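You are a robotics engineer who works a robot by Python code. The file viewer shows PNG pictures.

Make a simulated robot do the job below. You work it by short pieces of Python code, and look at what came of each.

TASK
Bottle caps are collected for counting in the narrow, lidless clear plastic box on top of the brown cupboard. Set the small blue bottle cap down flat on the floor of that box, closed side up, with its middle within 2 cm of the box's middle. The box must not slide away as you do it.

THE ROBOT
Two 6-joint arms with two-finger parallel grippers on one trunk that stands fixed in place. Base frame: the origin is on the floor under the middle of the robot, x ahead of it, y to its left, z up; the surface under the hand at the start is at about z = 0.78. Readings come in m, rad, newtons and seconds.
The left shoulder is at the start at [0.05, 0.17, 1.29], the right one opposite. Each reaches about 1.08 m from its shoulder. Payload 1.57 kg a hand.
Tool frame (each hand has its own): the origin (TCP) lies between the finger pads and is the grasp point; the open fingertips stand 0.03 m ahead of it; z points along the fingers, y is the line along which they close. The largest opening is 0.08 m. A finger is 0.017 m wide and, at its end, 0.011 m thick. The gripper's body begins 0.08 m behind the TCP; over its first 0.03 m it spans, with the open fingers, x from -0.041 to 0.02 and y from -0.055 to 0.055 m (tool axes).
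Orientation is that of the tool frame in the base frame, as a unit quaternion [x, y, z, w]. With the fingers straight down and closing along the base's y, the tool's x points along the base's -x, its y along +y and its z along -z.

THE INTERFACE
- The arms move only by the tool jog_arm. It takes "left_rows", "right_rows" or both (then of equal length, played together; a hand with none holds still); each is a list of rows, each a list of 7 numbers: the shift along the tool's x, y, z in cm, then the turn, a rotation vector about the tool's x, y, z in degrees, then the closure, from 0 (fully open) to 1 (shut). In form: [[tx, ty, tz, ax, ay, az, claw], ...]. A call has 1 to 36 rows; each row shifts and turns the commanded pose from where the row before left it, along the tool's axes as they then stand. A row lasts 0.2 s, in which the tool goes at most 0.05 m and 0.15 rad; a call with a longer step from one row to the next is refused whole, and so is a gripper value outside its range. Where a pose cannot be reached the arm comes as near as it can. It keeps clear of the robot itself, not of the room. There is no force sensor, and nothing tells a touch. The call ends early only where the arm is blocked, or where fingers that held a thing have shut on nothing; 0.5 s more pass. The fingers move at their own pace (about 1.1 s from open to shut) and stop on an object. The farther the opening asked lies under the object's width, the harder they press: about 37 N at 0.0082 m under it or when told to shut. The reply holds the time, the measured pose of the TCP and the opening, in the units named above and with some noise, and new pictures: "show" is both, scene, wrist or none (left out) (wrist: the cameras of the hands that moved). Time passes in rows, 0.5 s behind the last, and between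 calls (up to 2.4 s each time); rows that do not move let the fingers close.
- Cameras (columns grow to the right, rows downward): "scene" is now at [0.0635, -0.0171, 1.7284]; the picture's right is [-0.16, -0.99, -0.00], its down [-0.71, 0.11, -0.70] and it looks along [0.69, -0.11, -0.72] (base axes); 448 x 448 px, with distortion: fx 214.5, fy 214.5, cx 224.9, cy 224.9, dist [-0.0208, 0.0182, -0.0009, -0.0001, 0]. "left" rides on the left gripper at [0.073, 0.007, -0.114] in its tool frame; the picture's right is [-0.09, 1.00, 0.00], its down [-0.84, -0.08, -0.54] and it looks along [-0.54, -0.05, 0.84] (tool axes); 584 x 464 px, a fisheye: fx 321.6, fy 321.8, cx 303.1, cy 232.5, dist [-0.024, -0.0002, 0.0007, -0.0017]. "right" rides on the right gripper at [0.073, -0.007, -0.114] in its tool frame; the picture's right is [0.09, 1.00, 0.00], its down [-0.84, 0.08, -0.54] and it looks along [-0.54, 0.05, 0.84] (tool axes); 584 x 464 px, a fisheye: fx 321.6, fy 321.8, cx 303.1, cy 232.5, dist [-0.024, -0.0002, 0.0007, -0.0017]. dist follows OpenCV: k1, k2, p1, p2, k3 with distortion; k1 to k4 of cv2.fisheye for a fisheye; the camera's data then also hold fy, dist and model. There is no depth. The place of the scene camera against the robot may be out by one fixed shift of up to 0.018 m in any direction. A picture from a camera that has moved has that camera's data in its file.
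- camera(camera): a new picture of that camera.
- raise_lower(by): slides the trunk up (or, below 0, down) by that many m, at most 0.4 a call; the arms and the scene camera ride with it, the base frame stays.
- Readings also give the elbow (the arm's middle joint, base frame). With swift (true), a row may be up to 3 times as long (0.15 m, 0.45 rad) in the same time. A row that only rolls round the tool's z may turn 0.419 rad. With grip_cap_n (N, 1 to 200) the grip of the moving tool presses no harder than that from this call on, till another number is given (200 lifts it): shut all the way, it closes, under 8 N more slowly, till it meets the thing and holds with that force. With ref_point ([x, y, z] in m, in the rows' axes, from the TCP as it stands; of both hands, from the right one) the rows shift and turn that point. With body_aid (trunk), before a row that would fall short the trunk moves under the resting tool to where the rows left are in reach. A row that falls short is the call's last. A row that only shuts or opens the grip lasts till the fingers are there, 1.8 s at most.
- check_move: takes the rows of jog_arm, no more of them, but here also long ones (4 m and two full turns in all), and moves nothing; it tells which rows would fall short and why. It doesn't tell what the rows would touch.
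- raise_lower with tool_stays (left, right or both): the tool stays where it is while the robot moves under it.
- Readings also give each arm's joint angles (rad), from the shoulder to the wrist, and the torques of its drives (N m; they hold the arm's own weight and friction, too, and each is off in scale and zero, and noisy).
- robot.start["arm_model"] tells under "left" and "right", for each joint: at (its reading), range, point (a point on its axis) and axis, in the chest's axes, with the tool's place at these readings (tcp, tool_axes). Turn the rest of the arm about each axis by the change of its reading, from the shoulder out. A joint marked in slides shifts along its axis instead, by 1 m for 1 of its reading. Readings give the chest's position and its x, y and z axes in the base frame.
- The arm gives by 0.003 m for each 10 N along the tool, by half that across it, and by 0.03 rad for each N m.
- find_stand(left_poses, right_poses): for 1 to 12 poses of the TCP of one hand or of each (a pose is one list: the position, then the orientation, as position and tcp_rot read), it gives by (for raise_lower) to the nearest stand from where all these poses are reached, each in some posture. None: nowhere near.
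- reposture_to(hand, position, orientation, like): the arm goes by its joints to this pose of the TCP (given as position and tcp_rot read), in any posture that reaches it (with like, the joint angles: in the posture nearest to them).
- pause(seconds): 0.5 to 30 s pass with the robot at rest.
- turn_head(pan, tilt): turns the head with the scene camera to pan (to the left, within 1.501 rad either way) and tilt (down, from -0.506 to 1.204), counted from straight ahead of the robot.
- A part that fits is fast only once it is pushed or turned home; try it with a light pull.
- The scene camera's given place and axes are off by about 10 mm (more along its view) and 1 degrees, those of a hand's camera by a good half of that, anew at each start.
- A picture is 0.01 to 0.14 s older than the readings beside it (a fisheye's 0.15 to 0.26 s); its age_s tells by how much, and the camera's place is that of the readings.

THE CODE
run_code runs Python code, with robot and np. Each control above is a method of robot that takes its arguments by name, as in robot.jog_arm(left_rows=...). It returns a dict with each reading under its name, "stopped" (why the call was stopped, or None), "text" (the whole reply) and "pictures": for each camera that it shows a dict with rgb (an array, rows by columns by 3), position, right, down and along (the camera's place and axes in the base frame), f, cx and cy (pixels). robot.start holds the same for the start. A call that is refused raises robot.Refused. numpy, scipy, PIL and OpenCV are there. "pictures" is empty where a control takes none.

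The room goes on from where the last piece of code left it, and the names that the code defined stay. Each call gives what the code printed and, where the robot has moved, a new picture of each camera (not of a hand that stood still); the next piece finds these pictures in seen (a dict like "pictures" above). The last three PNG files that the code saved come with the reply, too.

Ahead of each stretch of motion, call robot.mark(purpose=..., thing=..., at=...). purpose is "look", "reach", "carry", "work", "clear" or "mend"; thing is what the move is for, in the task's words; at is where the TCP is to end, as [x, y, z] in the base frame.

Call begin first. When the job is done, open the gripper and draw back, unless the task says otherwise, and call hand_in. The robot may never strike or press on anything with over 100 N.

Request:
begin()

```text
The code runs in /workdir/runs/start0.
t: 0.0
left_position: [0.7934, 0.1705, 1.069]
left_tcp_rot: [0.0, 1.0, 0.0, 0.0]
left_grip_width: 0.0802
left_joint angles: [0.0, 0.0, 0.159, 0.183, 0.0, -1.571, 0.0]
left_joint torques: [0.2, -0.21, -0.26, 0.15, 0.0, -0.04, 0.0]
left_elbow: [0.6951, 0.1721, 1.292]
right_position: [0.5294, -0.5075, 1.0683]
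right_tcp_rot: [0.0, 1.0, 0.0, 0.001]
right_grip_width: 0.0801
right_joint angles: [0.614, 0.0, 0.084, 0.101, 0.0, -1.571, -0.614]
right_joint torques: [0.08, 0.03, -0.03, 0.26, -0.02, -0.03, 0.01]
right_elbow: [0.4474, -0.4485, 1.2929]
trunk travel left (down, up): [-0.795, 0.175]
chest position: [0.0004, -0.0005, 1.2882]
chest axes: [[1.0, 0.0004, -0.0006], [-0.0004, 1.0, 0.0005], [0.0006, -0.0005, 1.0]]
head pan, tilt: [-0.157, 0.798]
at 0 s; pictures: scene, right, left
```

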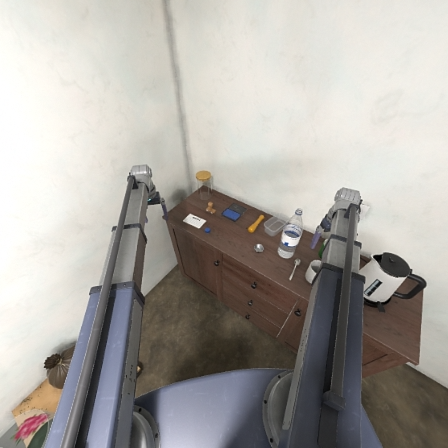

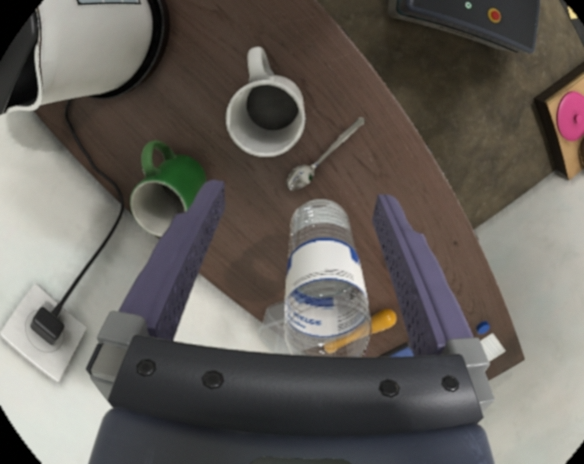

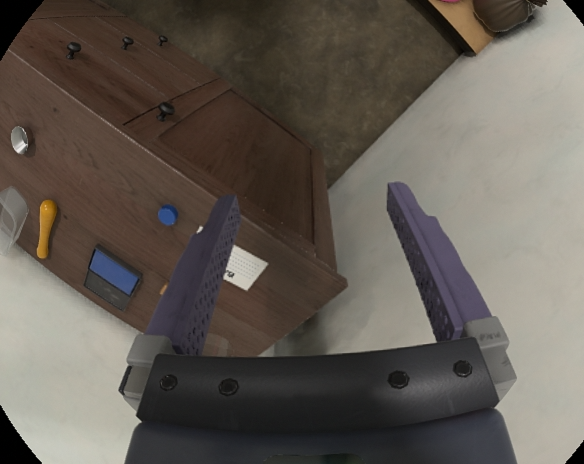

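```python
import cv2, json
from PIL import Image
S=robot.start
print(S.keys())
print(S['arm_model'])
for k,p in S['pictures'].items():
    print(k,{a:b for a,b in p.items() if a!='rgb'})
def crop(p,x0,y0,x1,y1,s,name):
    im=p['rgb'][y0:y1,x0:x1]
    im=cv2.resize(im,None,fx=s,fy=s,interpolation=cv2.INTER_CUBIC)
    Image.fromarray(im).save(name)
P=S['pictures']
crop(P['scene'],160,160,340,290,6,'a.png')
crop(P['left'],0,100,300,360,4,'b.png')
crop(P['right'],230,180,540,400,3,'c.png')
```

```text
dict_keys(['stopped', 'text', 't', 'left_position', 'left_tcp_rot', 'left_grip_width', 'left_joint angles', 'left_joint torques', 'left_elbow', 'right_position', 'right_tcp_rot', 'right_grip_width', 'right_joint angles', 'right_joint torques', 'right_elbow', 'trunk travel left (down, up)', 'chest position', 'chest axes', 'head pan, tilt', 'pictures', 'arm_model'])
{'left': {'at': [0.0, 0.0, 0.15882, 0.18378, 0.0, -1.5708, 0.0], 'range': [[-1.8675, 1.8675], [0.0, 0.0], [0.0, 0.24435], [0.0, 0.24435], [-2.86234, 2.86234], [-2.00713, 2.00713], [-3.00197, 3.00197]], 'point': [[0.0493, 0.1705, -0.1094], [0.0492, 0.1706, 0.0006], [0.4881, 0.1706, 0.0009], [0.6918, 0.1706, 0.001], [0.6918, 0.1706, 0.001], [0.7918, 0.1706, 0.0011], [0.7919, 0.1706, -0.0639]], 'axis': [[-0.0006, 0.0005, 1.0], [0.0, 0.0, 0.0], [1.0, 0.0, 0.0006], [1.0, 0.0, 0.0006], [-1.0, 0.0, -0.0006], [0.0, -1.0, 0.0004], [-0.0005, 0.0004, 1.0]], 'slides': [False, False, True, True, False, False, False], 'tcp': [0.7919, 0.1705, -0.2189], 'tool_axes': [[-1.0, 0.0, -0.0005], [0.0, 1.0, -0.0004], [0.0005, -0.0004, -1.0]]}, 'right': {'at': [0.61366, 0.0, 0.0843, 0.10123, -0.00017, -1.56992, -0.61401], 'range': [[-1.8675, 1.8675], [0.0, 0.0], [0.0, 0.24435], [0.0, 0.24435], [-2.86234, 2.86234], [-2.00713, 2.00713], [-3.00197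, 3.00197]], 'point': [[0.0493, -0.1695, -0.1092], [0.0492, -0.1694, 0.0008], [0.3471, -0.3792, 0.0011], [0.4462, -0.449, 0.0012], [0.4462, -0.449, 0.0012], [0.528, -0.5066, 0.0012], [0.528, -0.5066, -0.0638]], 'axis': [[0.0006, -0.0005, -1.0], [0.0, 0.0, 0.0], [0.8176, -0.5758, 0.0008], [0.8176, -0.5758, 0.0008], [0.8176, -0.5758, 0.0008], [-0.5758, -0.8176, 0.0002], [0.0012, -0.001, -1.0]], 'slides': [False, False, True, True, False, False, False], 'tcp': [0.5282, -0.5068, -0.2188], 'tool_axes': [[-1.0, -0.0004, -0.0012], [-0.0004, 1.0, -0.001], [0.0012, -0.001, -1.0]]}}
scene {'position': array([ 0.0635, -0.0171,  1.7284]), 'right': array([-1.561e-01, -9.877e-01, -4.000e-04]), 'down': array([-0.7075,  0.1121, -0.6978]), 'along': array([ 0.6892, -0.1087, -0.7163]), 'f': 214.5, 'cx': 224.9, 'cy': 224.9, 'fy': 214.5, 'dist': array([-0.0208,  0.0182, -0.0009, -0.0001,  0.    ]), 'model': 'radial', 'age_s': 0.044}
right {'position': array([ 0.4572, -0.5141,  1.1836]), 'right': array([-9.260e-02,  9.957e-01, -7.000e-04]), 'down': array([0.8367, 0.0781, 0.5421]), 'along': array([ 0.5398,  0.0495, -0.8404]), 'f': 321.6, 'cx': 303.1, 'cy': 232.5, 'fy': 321.8, 'dist': array([-0.024 , -0.0002,  0.0007, -0.0017]), 'model': 'fisheye', 'age_s': 0.214}
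left {'position': array([0.7191, 0.1765, 1.1838]), 'right': array([9.230e-02, 9.957e-01, 2.000e-04]), 'down': array([ 0.838 , -0.0777,  0.5401]), 'along': array([ 0.5379, -0.0498, -0.8415]), 'f': 321.6, 'cx': 303.1, 'cy': 232.5, 'fy': 321.8, 'dist': array([-0.024 , -0.0002,  0.0007, -0.0017]), 'model': 'fisheye', 'age_s': 0.192}
at 0 s; pictures: a.png, b.png, c.png
```

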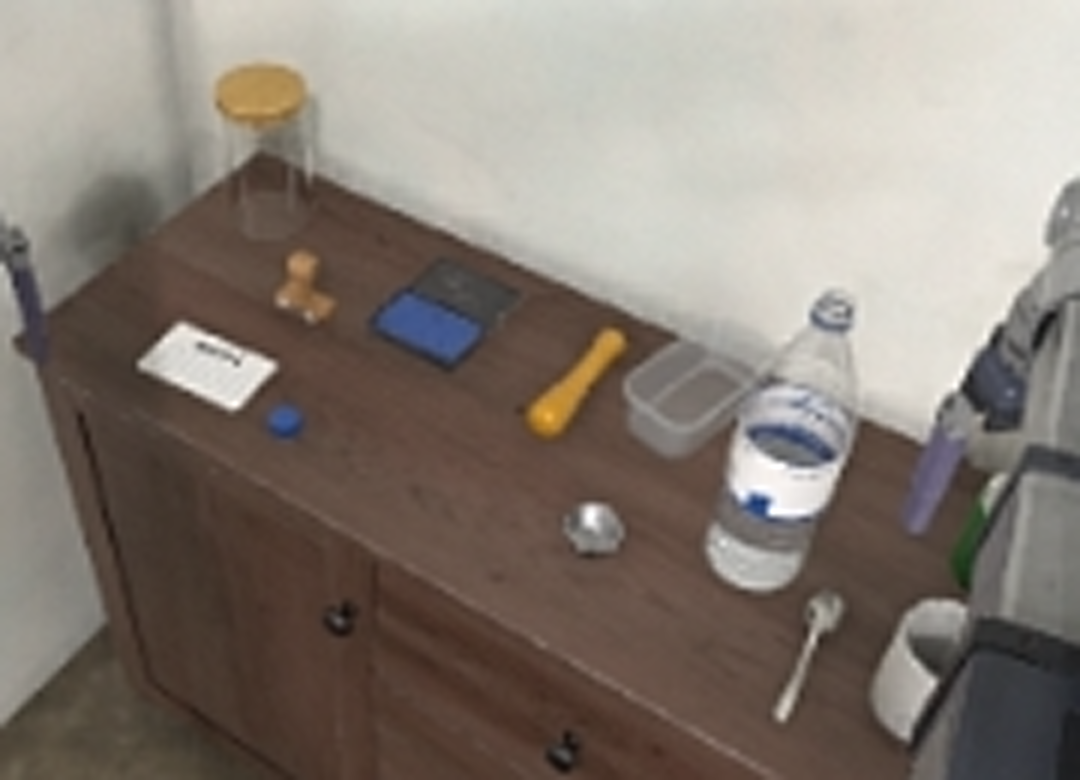

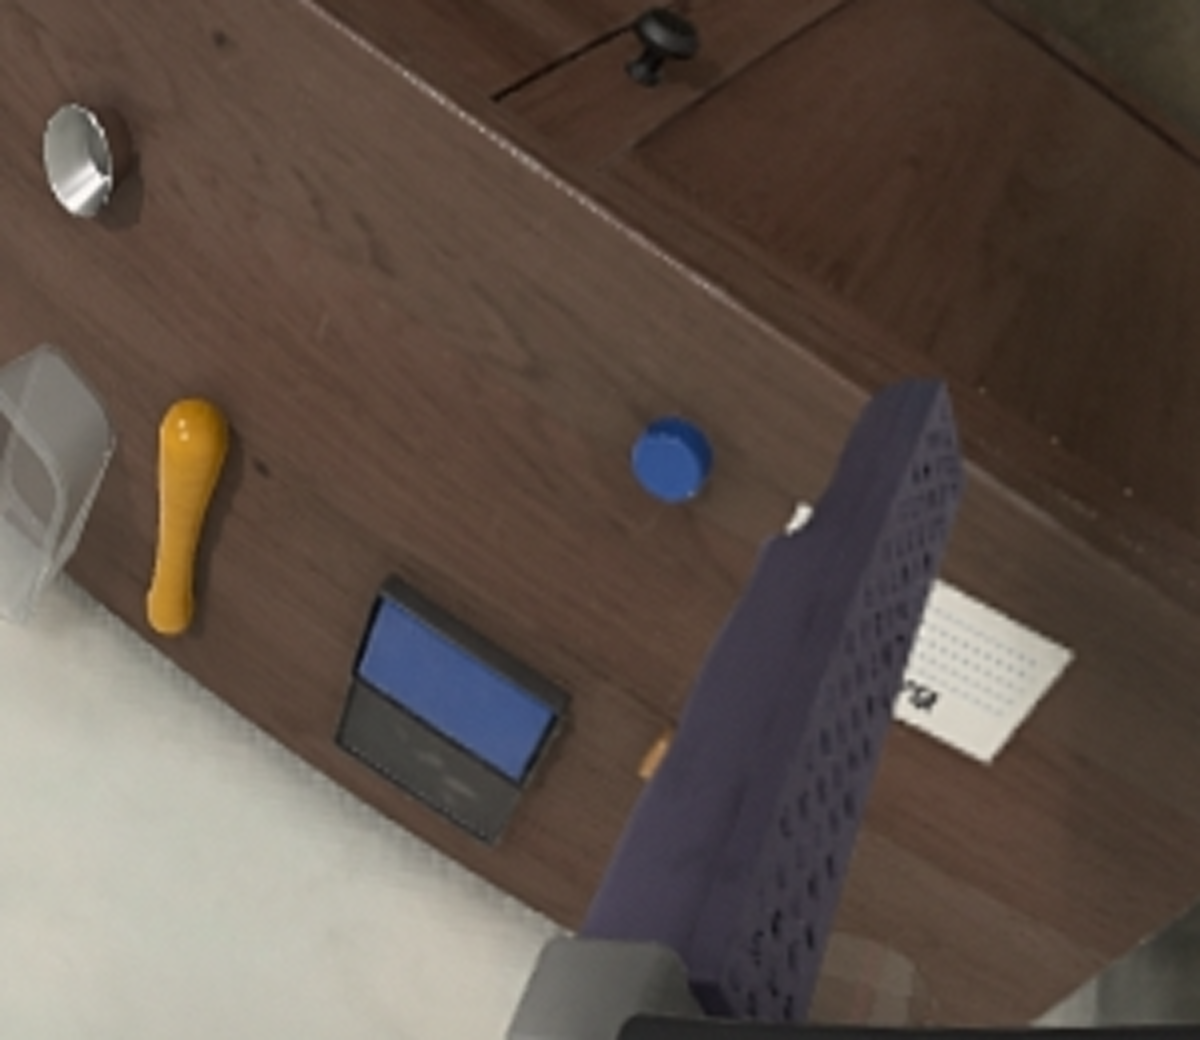

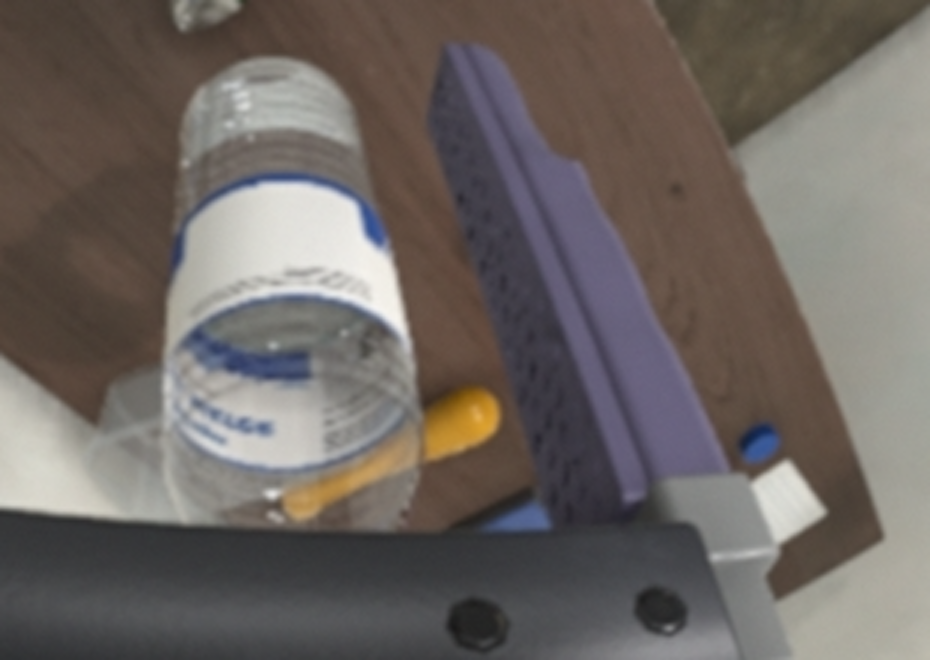

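```python
from scipy.spatial.transform import Rotation as Rot
def RC(p): 
    M=np.array([p['right'],p['down'],p['along']]).T
    u,s,v=np.linalg.svd(M); return u@v
def Kof(p): return np.array([[p['f'],0,p['cx']],[0,p['fy'],p['cy']],[0,0,1.]])
def ray(p,uv):
    a=np.array([[uv]],float)
    n=(cv2.fisheye.undistortPoints(a,Kof(p),np.array(p['dist'],float)) if p['model']=='fisheye' else cv2.undistortPoints(a,Kof(p),np.array(p['dist'],float)))[0,0]
    d=RC(p)@np.r_[n,1]; return np.array(p['position']),d/np.linalg.norm(d)
def proj(p,X):
    X=np.atleast_2d(np.array(X,float)); c=((X-p['position'])@RC(p)).reshape(-1,1,3)
    f=cv2.fisheye.projectPoints if p['model']=='fisheye' else cv2.projectPoints
    return f(c,np.zeros(3),np.zeros(3),Kof(p),np.array(p['dist'],float))[0][:,0]
def onz(p,uv,z):
    o,d=ray(p,uv); return o+d*(z-o[2])/d[2]
def tri(*obs):
    A=np.zeros((3,3));b=np.zeros(3);rs=[ray(*o) for o in obs]
    for o,d in rs:
        M=np.eye(3)-np.outer(d,d);A+=M;b+=M@o
    X=np.linalg.solve(A,b)
    return X.round(4),[round(float(np.linalg.norm(np.cross(X-o,d))),4) for o,d in rs]
np.set_printoptions(suppress=True,precision=4)
sc=lambda x,y:(160+(x+.5)/6-.5,160+(y+.5)/6-.5)
lc=lambda x,y:((x+.5)/4-.5,100+(y+.5)/4-.5)
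rc=lambda x,y:(230+(x+.5)/3-.5,180+(y+.5)/3-.5)
s,l,r=P['scene'],P['left'],P['right']
print('cap',tri((s,sc(285,421)),(l,lc(672,460)),(r,rc(760,443))), tri((l,lc(672,460)),(r,rc(760,443))))
print('cup',tri((s,sc(594,527)),(l,lc(78,160))))
print('orange',tri((s,sc(547,417)),(l,lc(195,435)),(r,rc(475,415))))
print('card',tri((s,sc(139,366)),(l,lc(1073,655))))
print('corner',tri((s,sc(17,343)),(l,(347,282)),(r,rc(883,538))))
for n,uv in dict(box_fl=(668,455),box_l=(632,432),bottle=(757,552),back1=(262,152),back2=(640,325),back3=(940,445),front1=(17,343),front2=(760,775),orange=(547,422),orange2=(612,348),mug=(925,700)).items():
    print(n,onz(s,sc(*uv),.78))
for n,uv in dict(mug=(270,100),green=(182,175),bottle=(320,222),spoon=(300,177),kettle=(110,30),f1=(330,10),f2=(470,225),b1=(200,275),b2=(40,118)).items():
    print(n,onz(r,uv,.78))
for z in [.98,1.03,1.08,1.13]: print(z,onz(s,sc(832,305),z))
# averaged pictures
def avg(cam,n=8):
    ps=[robot.camera(camera=cam)['pictures'][cam] for i in range(n)]
    q=dict(ps[-1]); q['rgb']=np.mean([p['rgb'] for p in ps],0).round().astype(np.uint8)
    for k in ['position','right','down','along']: q[k]=np.mean([p[k] for p in ps],0)
    return q
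s0=avg('scene');l0=avg('left',4);r0=avg('right',4)
crop(s0,245,195,315,265,12,'a.png')
crop(s0,110,140,448,400,3,'b.png')
```

```text
cap (array([ 0.9371, -0.0534,  0.7792]), [0.0129, 0.0101, 0.0057]) (array([ 0.9328, -0.0577,  0.7742]), [0.0042, 0.0042])
cup (array([ 0.743 , -0.3054,  0.806 ]), [0.0092, 0.0092])
orange (array([ 0.89  , -0.3082,  0.7888]), [0.0143, 0.0117, 0.0057])
card (array([1.0107, 0.0942, 0.8148]), [0.0065, 0.0065])
corner (array([1.1127, 0.2212, 0.7656]), [0.0104, 0.0129, 0.0046])
box_fl [ 0.848  -0.4155  0.78  ]
box_l [ 0.8832 -0.3892  0.78  ]
bottle [ 0.7205 -0.4603  0.78  ]
back1 [ 1.4176 -0.0654  0.78  ]
back2 [ 1.0339 -0.4425  0.78  ]
back3 [ 0.8181 -0.6864  0.78  ]
front1 [1.1108 0.2238 0.78  ]
front2 [ 0.5074 -0.3849  0.78  ]
orange [ 0.9099 -0.3085  0.78  ]
orange2 [ 1.0038 -0.4026  0.78  ]
mug [ 0.5504 -0.5454  0.78  ]
mug [ 0.525  -0.5495  0.78  ]
green [ 0.6358 -0.6705  0.78  ]
bottle [ 0.6959 -0.4673  0.78  ]
spoon [ 0.6277 -0.5028  0.78  ]
kettle [ 0.4192 -0.7778  0.78  ]
f1 [ 0.4024 -0.4876  0.78  ]
f2 [ 0.6767 -0.2209  0.78  ]
b1 [ 0.8192 -0.6583  0.78  ]
b2 [ 0.5363 -0.9354  0.78  ]
0.98 [ 0.8278 -0.5256  0.98  ]
1.03 [ 0.7768 -0.4916  1.03  ]
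1.08 [ 0.7257 -0.4577  1.08  ]
1.13 [ 0.6746 -0.4237  1.13  ]
at 0 s; pictures: a.png, b.png
```

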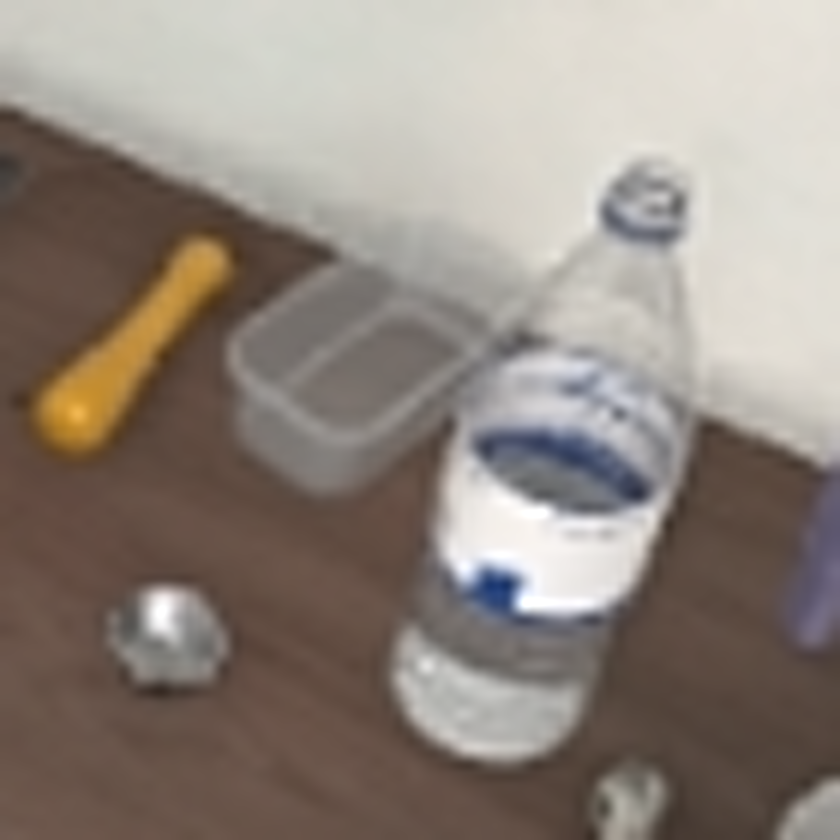

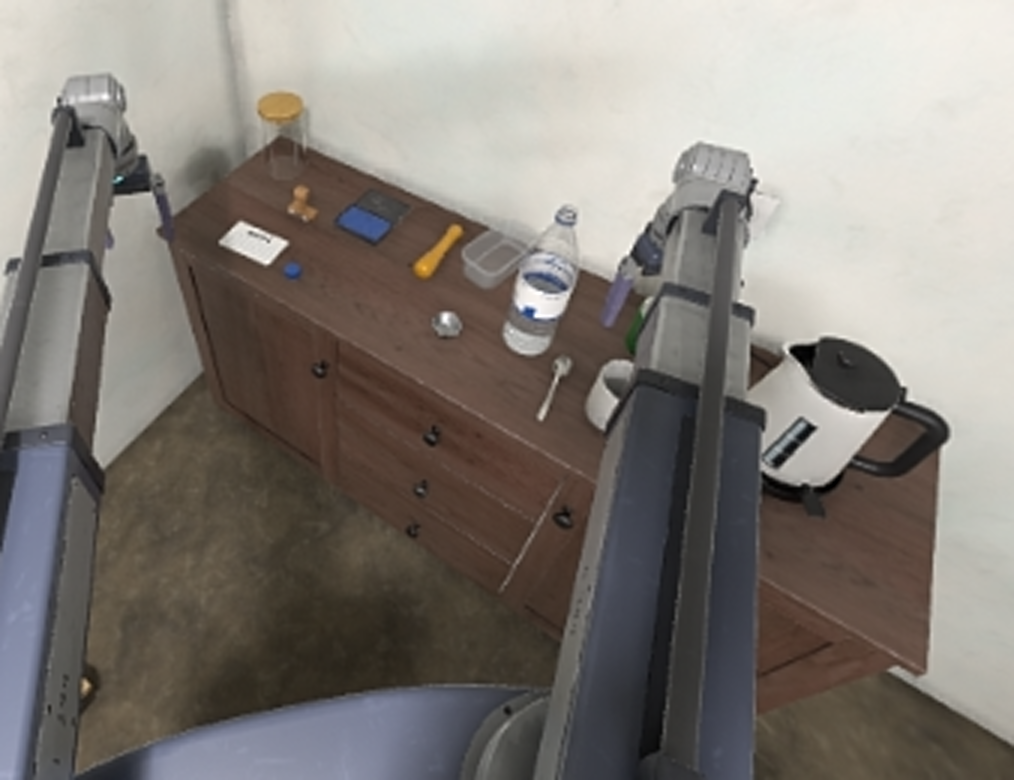

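```python
from scipy.spatial.transform import Slerp
from scipy.interpolate import CubicSpline
R0=Rot.from_quat([0,1,0,0])
def ori(yaw,tilt=0,roll=0): # tilt>0: wrist leans to tool +x (camera side)
    return Rot.from_euler('z',yaw,degrees=True)*R0*Rot.from_euler('y',-tilt,degrees=True)*Rot.from_euler('x',roll,degrees=True)
def mkrows(p0,r0,poses,claws):
    rows=[];p=np.array(p0,float);r=r0
    if np.isscalar(claws): claws=[claws]*len(poses)
    for (q,rq),c in zip(poses,claws):
        d=r.inv().apply(np.array(q)-p)*100; a=(r.inv()*rq).as_rotvec(degrees=True)
        rows.append([float(v) for v in (*d,*a,c)]);p=np.array(q,float);r=rq
    return rows
def ease(n): 
    t=np.arange(1,n+1)/n; return .5-.5*np.cos(np.pi*t)
def line(p0,r0,p1,r1,n):
    sl=Slerp([0,1],Rot.concatenate([r0,r1]));p0=np.array(p0,float);p1=np.array(p1,float)
    return [(p0+(p1-p0)*t,sl(min(t,1))) for t in ease(n)]
cp=np.array(S['right_position']);cr=Rot.from_quat(S['right_tcp_rot'])
print(ori(0,10).apply([0,0,-1]))
for tgt,o in [([.64,-.335,1.068],ori(0)),([.92,-.055,1.04],ori(0,8)),([.92,-.055,.95],ori(0,8)),([.93,-.055,.812],ori(0,8))]:
    print(tgt,robot.check_move(right_rows=mkrows(cp,cr,line(cp,cr,tgt,o,20),0.4))['text'])
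print(robot.find_stand(right_poses=[[.93,-.055,.812,*ori(0,8).as_quat()]])['text'])
print(robot.find_stand(right_poses=[[.93,-.055,.812,*ori(0,8).as_quat()],[.93,-.055,.9,*ori(0,8).as_quat()]])['text'])
```

```text
[-0.1736  0.      0.9848]
[0.64, -0.335, 1.068] every row is in reach
[0.92, -0.055, 1.04] right hand would fall short: row 4, 6, 8, 9, 10, 11, 12, 13, 15, 17, 19 (row 4: the arm can't take that pose from this posture; short by 0.012 m and 0.0 rad; no clear posture reaches the last pose from here; with body_aid the robot looks for a place from which the rows are in reach)
[0.92, -0.055, 0.95] right hand would fall short: row 2, 3, 4, 5, 6, 7, 8, 9, 10, 11, 12, 13, 14, 15, 16, 17, 18, 19 (row 2: the arm can't take that pose from this posture; short by 0.007 m and 0.0 rad; no clear posture reaches the last pose from here; with body_aid the robot looks for a place from which the rows are in reach)
[0.93, -0.055, 0.812] right hand would fall short: row 2, 3, 4, 5, 6, 7, 8, 9, 10, 11, 12, 13, 14, 15, 16, 17, 18, 19, 20 (row 2: the arm can't take that pose from this posture; short by 0.012 m and 0.0 rad; no clear posture reaches the last pose from here; with body_aid the robot looks for a place from which the rows are in reach)
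by: None
by: None
at 0 s; pictures: scene
```

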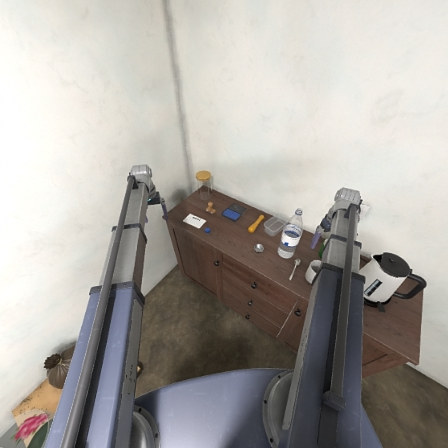

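```python
LW=0.22
def tcp_at(xy,o,wz): 
    return np.array([xy[0],xy[1],wz+LW*o.apply([0,0,1])[2]])
def flat(poses,wz): return [(tcp_at(p,o,wz),o) for p,o in poses]
wz=cp[2]+LW
SH=np.array([.0497,-.170])
for xy,o in [([.92,-.055],ori(0)),([.93,-.055],ori(0)),([.94,-.055],ori(0)),([.94,-.055],ori(0,8)),([.89,-.45],ori(45)),([.89,-.45],ori(-135)),([.88,-.44],ori(-120,6))]:
    w=tcp_at(xy,o,wz)-LW*o.apply([0,0,1])
    print(xy,np.linalg.norm(w[:2]-SH).round(4),robot.check_move(right_rows=mkrows(cp,cr,flat(line(cp,cr,[*xy,0],o,30),wz),0.4))['text'])
for z in [.80,.81,.8183,.83]:
    print(z,robot.find_stand(right_poses=[[.92,-.055,z,*ori(0).as_quat()]])['text'])
crop(r0,0,0,584,464,2,'a.png')
crop(l0,0,150,100,280,8,'b.png')
```

```text
[0.92, -0.055] 0.8779 right hand would fall short: row 30 (row 30: joint 2, 3 at its end (1 is at the shoulder); short by 0.004 m and 0.0 rad; no clear posture reaches the last pose from here; with body_aid the robot looks for a place from which the rows are in reach)
[0.93, -0.055] 0.8878 right hand would fall short: row 27, 28, 30 (row 27: joint 2, 3 at its end (1 is at the shoulder); short by 0.004 m and 0.0 rad; no clear posture reaches the last pose from here; with body_aid the robot looks for a place from which the rows are in reach)
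[0.94, -0.055] 0.8977 right hand would fall short: row 26, 27, 28, 30 (row 26: joint 2, 3 at its end (1 is at the shoulder); short by 0.005 m and 0.0 rad; no clear posture reaches the last pose from here; with body_aid the robot looks for a place from which the rows are in reach)
[0.94, -0.055] 0.8673 every row is in reach
[0.89, -0.45] 0.8857 right hand would fall short: row 27, 28 (row 27: joint 2, 3 at its end (1 is at the shoulder); short by 0.005 m and 0.0 rad; no clear posture reaches the last pose from here; with body_aid the robot looks for a place from which the rows are in reach)
[0.89, -0.45] 0.8857 right hand would fall short: row 27, 28 (row 27: joint 2, 3 at its end (1 is at the shoulder); short by 0.005 m and 0.017 rad; no clear posture reaches the last pose from here; with body_aid the robot looks for a place from which the rows are in reach)
[0.88, -0.44] 0.8782 right hand would fall short: row 29 (row 29: joint 2, 3 at its end (1 is at the shoulder); short by 0.003 m and 0.017 rad; no clear posture reaches the last pose from here; with body_aid the robot looks for a place from which the rows are in reach)
0.8 by: None
0.81 by: None
0.8183 by: None
0.83 by: None
at 0 s; pictures: scene, a.png, b.png
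```

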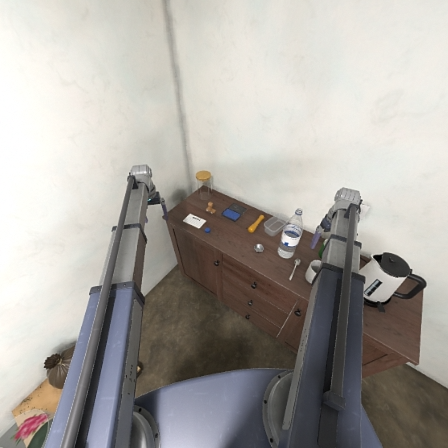

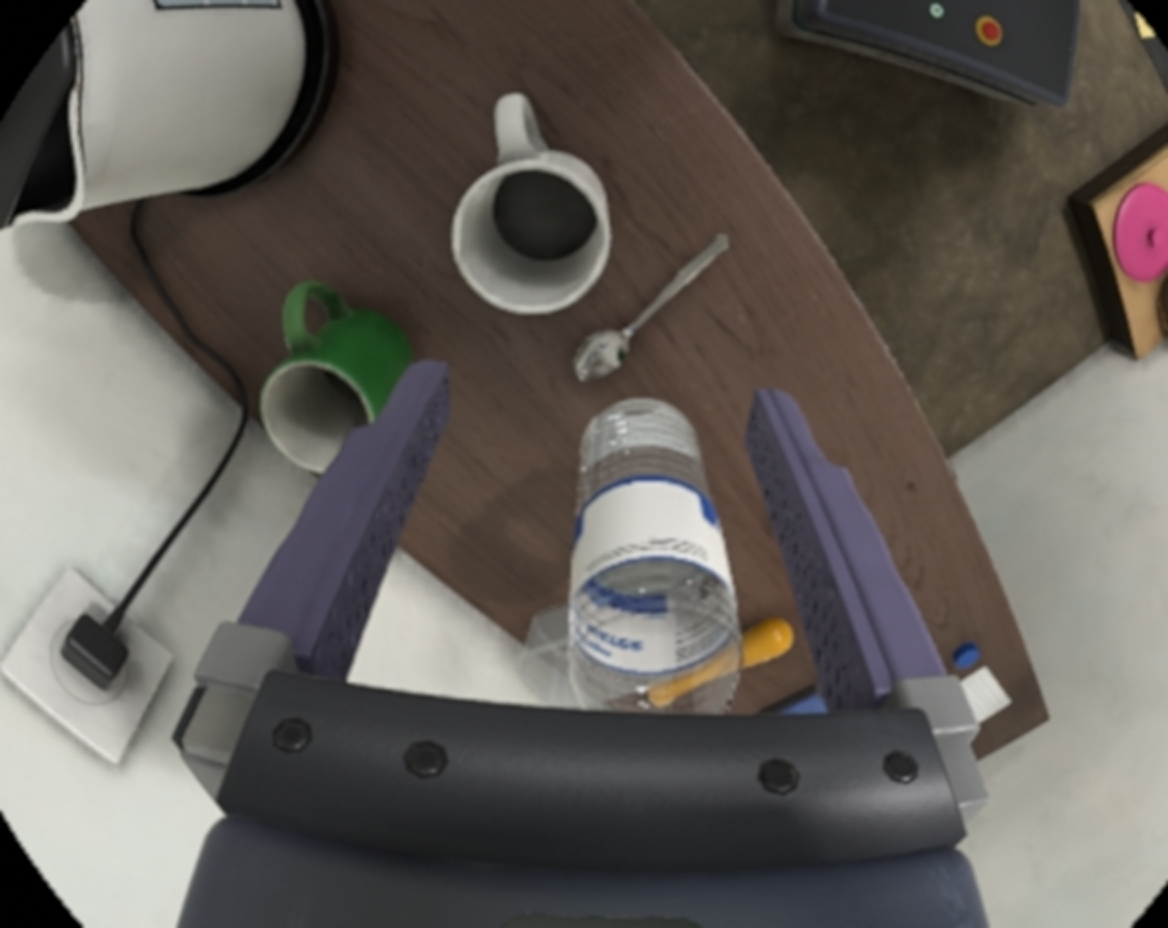

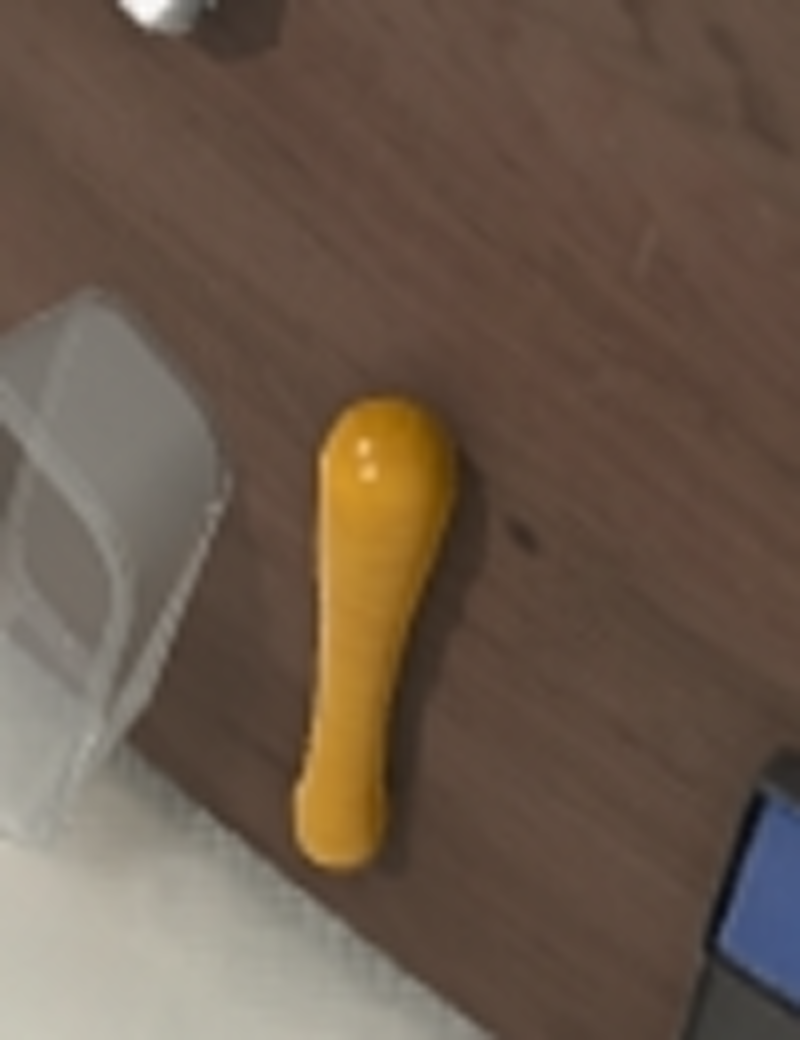

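```python
robot.mark(purpose="reach",thing="small blue bottle cap",at=[0.93,-0.055,0.812])
def go(poses,claws,**kw):
    global cp,cr
    rows=mkrows(cp,cr,poses,claws)
    ck=robot.check_move(right_rows=rows)['text']
    if 'every row' not in ck: print(ck); return None
    o=robot.jog_arm(right_rows=rows,**kw)
    cp,cr=np.array(poses[-1][0]),poses[-1][1]
    print(o['text']); print('cmd',cp,cr.as_quat(),'stopped',o['stopped'])
    return o
o=go(flat(line(cp,cr,[.645,-.335,0],ori(0),8),wz),0.0)
V=[dict(r=r0,s=s0,o=S)]
def snap(o):
    V.append(dict(r=avg('right',6),s=avg('scene',6),o=o)); return V[-1]
v=snap(o)
crop(v['r'],0,0,584,464,2,'a.png')
crop(v['s'],200,150,448,350,4,'b.png')
print(robot.camera(camera='right').keys())
```

```text
t: 2.1
left_position: [0.7931, 0.1706, 1.0689]
left_tcp_rot: [0.0, 1.0, 0.0, -0.001]
left_grip_width: 0.0802
left_joint angles: [0.0, 0.0, 0.159, 0.183, 0.0, -1.571, 0.0]
left_joint torques: [0.28, -0.22, -0.23, -0.09, 0.01, -0.06, -0.02]
left_elbow: [0.6912, 0.1729, 1.2903]
right_position: [0.6458, -0.3339, 1.0704]
right_tcp_rot: [0.0, 1.0, 0.0, 0.0]
right_grip_width: 0.0801
right_joint angles: [0.271, 0.0, 0.101, 0.117, -0.002, -1.571, -0.271]
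right_joint torques: [0.52, 0.01, -0.3, -0.29, 0.09, 0.05, -0.05]
right_elbow: [0.5509, -0.3095, 1.2891]
right joints allow a turn about the tool's z of: [3.142, -2.618]
trunk travel left (down, up): [-0.795, 0.175]
chest position: [0.0005, -0.0002, 1.2882]
chest axes: [[1.0, 0.0, -0.0007], [0.0, 1.0, 0.0002], [0.0007, -0.0002, 1.0]]
head pan, tilt: [-0.157, 0.798]
cmd [ 0.645  -0.335   1.0683] [0. 1. 0. 0.] stopped None
dict_keys(['stopped', 'text', 'taken', 'pictures'])
at 2 s; pictures: scene, right, a.png, b.png
```

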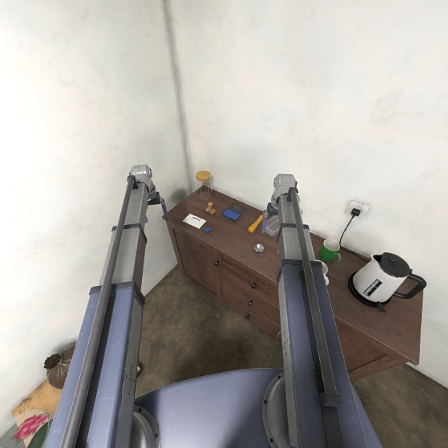

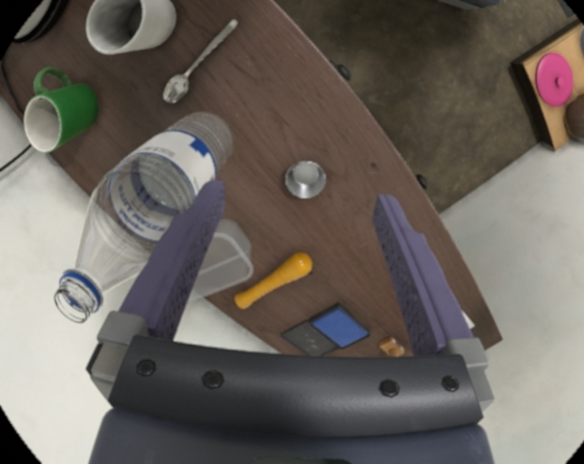

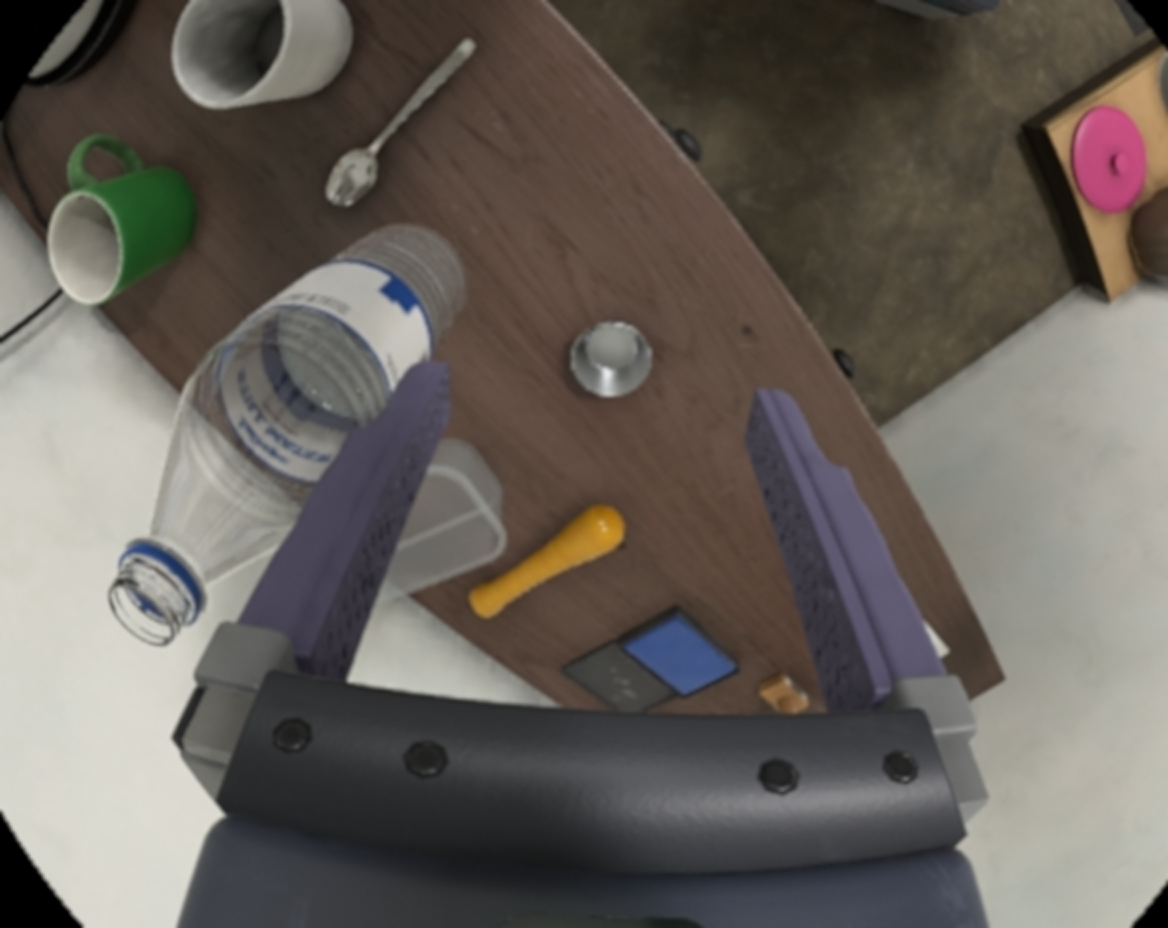

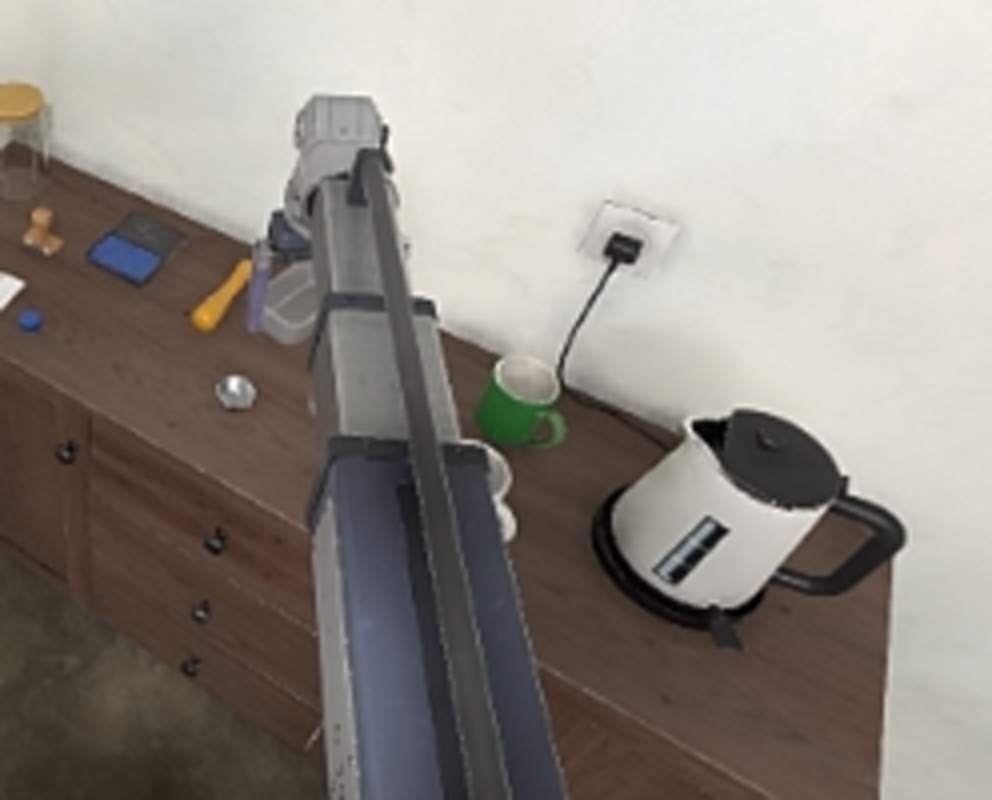

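```python
o=go(flat(line(cp,cr,[.81,-.235,0],ori(0),7),wz),0.375)
v=snap(o)
crop(v['r'],0,0,584,464,2,'a.png')
crop(v['r'],70,90,220,230,7,'b.png')
crop(v['s'],170,130,370,330,5,'c.png')
```

```text
t: 4.0
left_position: [0.7934, 0.1707, 1.0687]
left_tcp_rot: [0.0, 1.0, 0.0, -0.001]
left_grip_width: 0.0802
left_joint angles: [0.0, 0.0, 0.159, 0.183, 0.0, -1.571, 0.0]
left_joint torques: [0.15, -0.21, 0.21, 0.16, 0.01, -0.06, -0.01]
left_elbow: [0.6912, 0.1729, 1.2903]
right_position: [0.812, -0.2352, 1.0679]
right_tcp_rot: [0.001, 1.0, -0.001, -0.002]
right_grip_width: 0.0498
right_joint angles: [0.086, 0.0, 0.175, 0.188, -0.002, -1.573, -0.086]
right_joint torques: [0.51, 0.02, -0.05, -0.08, 0.09, 0.06, -0.04]
right_elbow: [0.7119, -0.225, 1.2906]
right joints allow a turn about the tool's z of: [0.0, 0.0]
trunk travel left (down, up): [-0.795, 0.175]
chest position: [0.0008, -0.0, 1.2882]
chest axes: [[1.0, 0.0, -0.0009], [0.0, 1.0, 0.0001], [0.0009, -0.0001, 1.0]]
head pan, tilt: [-0.157, 0.798]
cmd [ 0.81   -0.235   1.0683] [0. 1. 0. 0.] stopped None
at 4 s; pictures: scene, right, a.png, b.png, c.png
```

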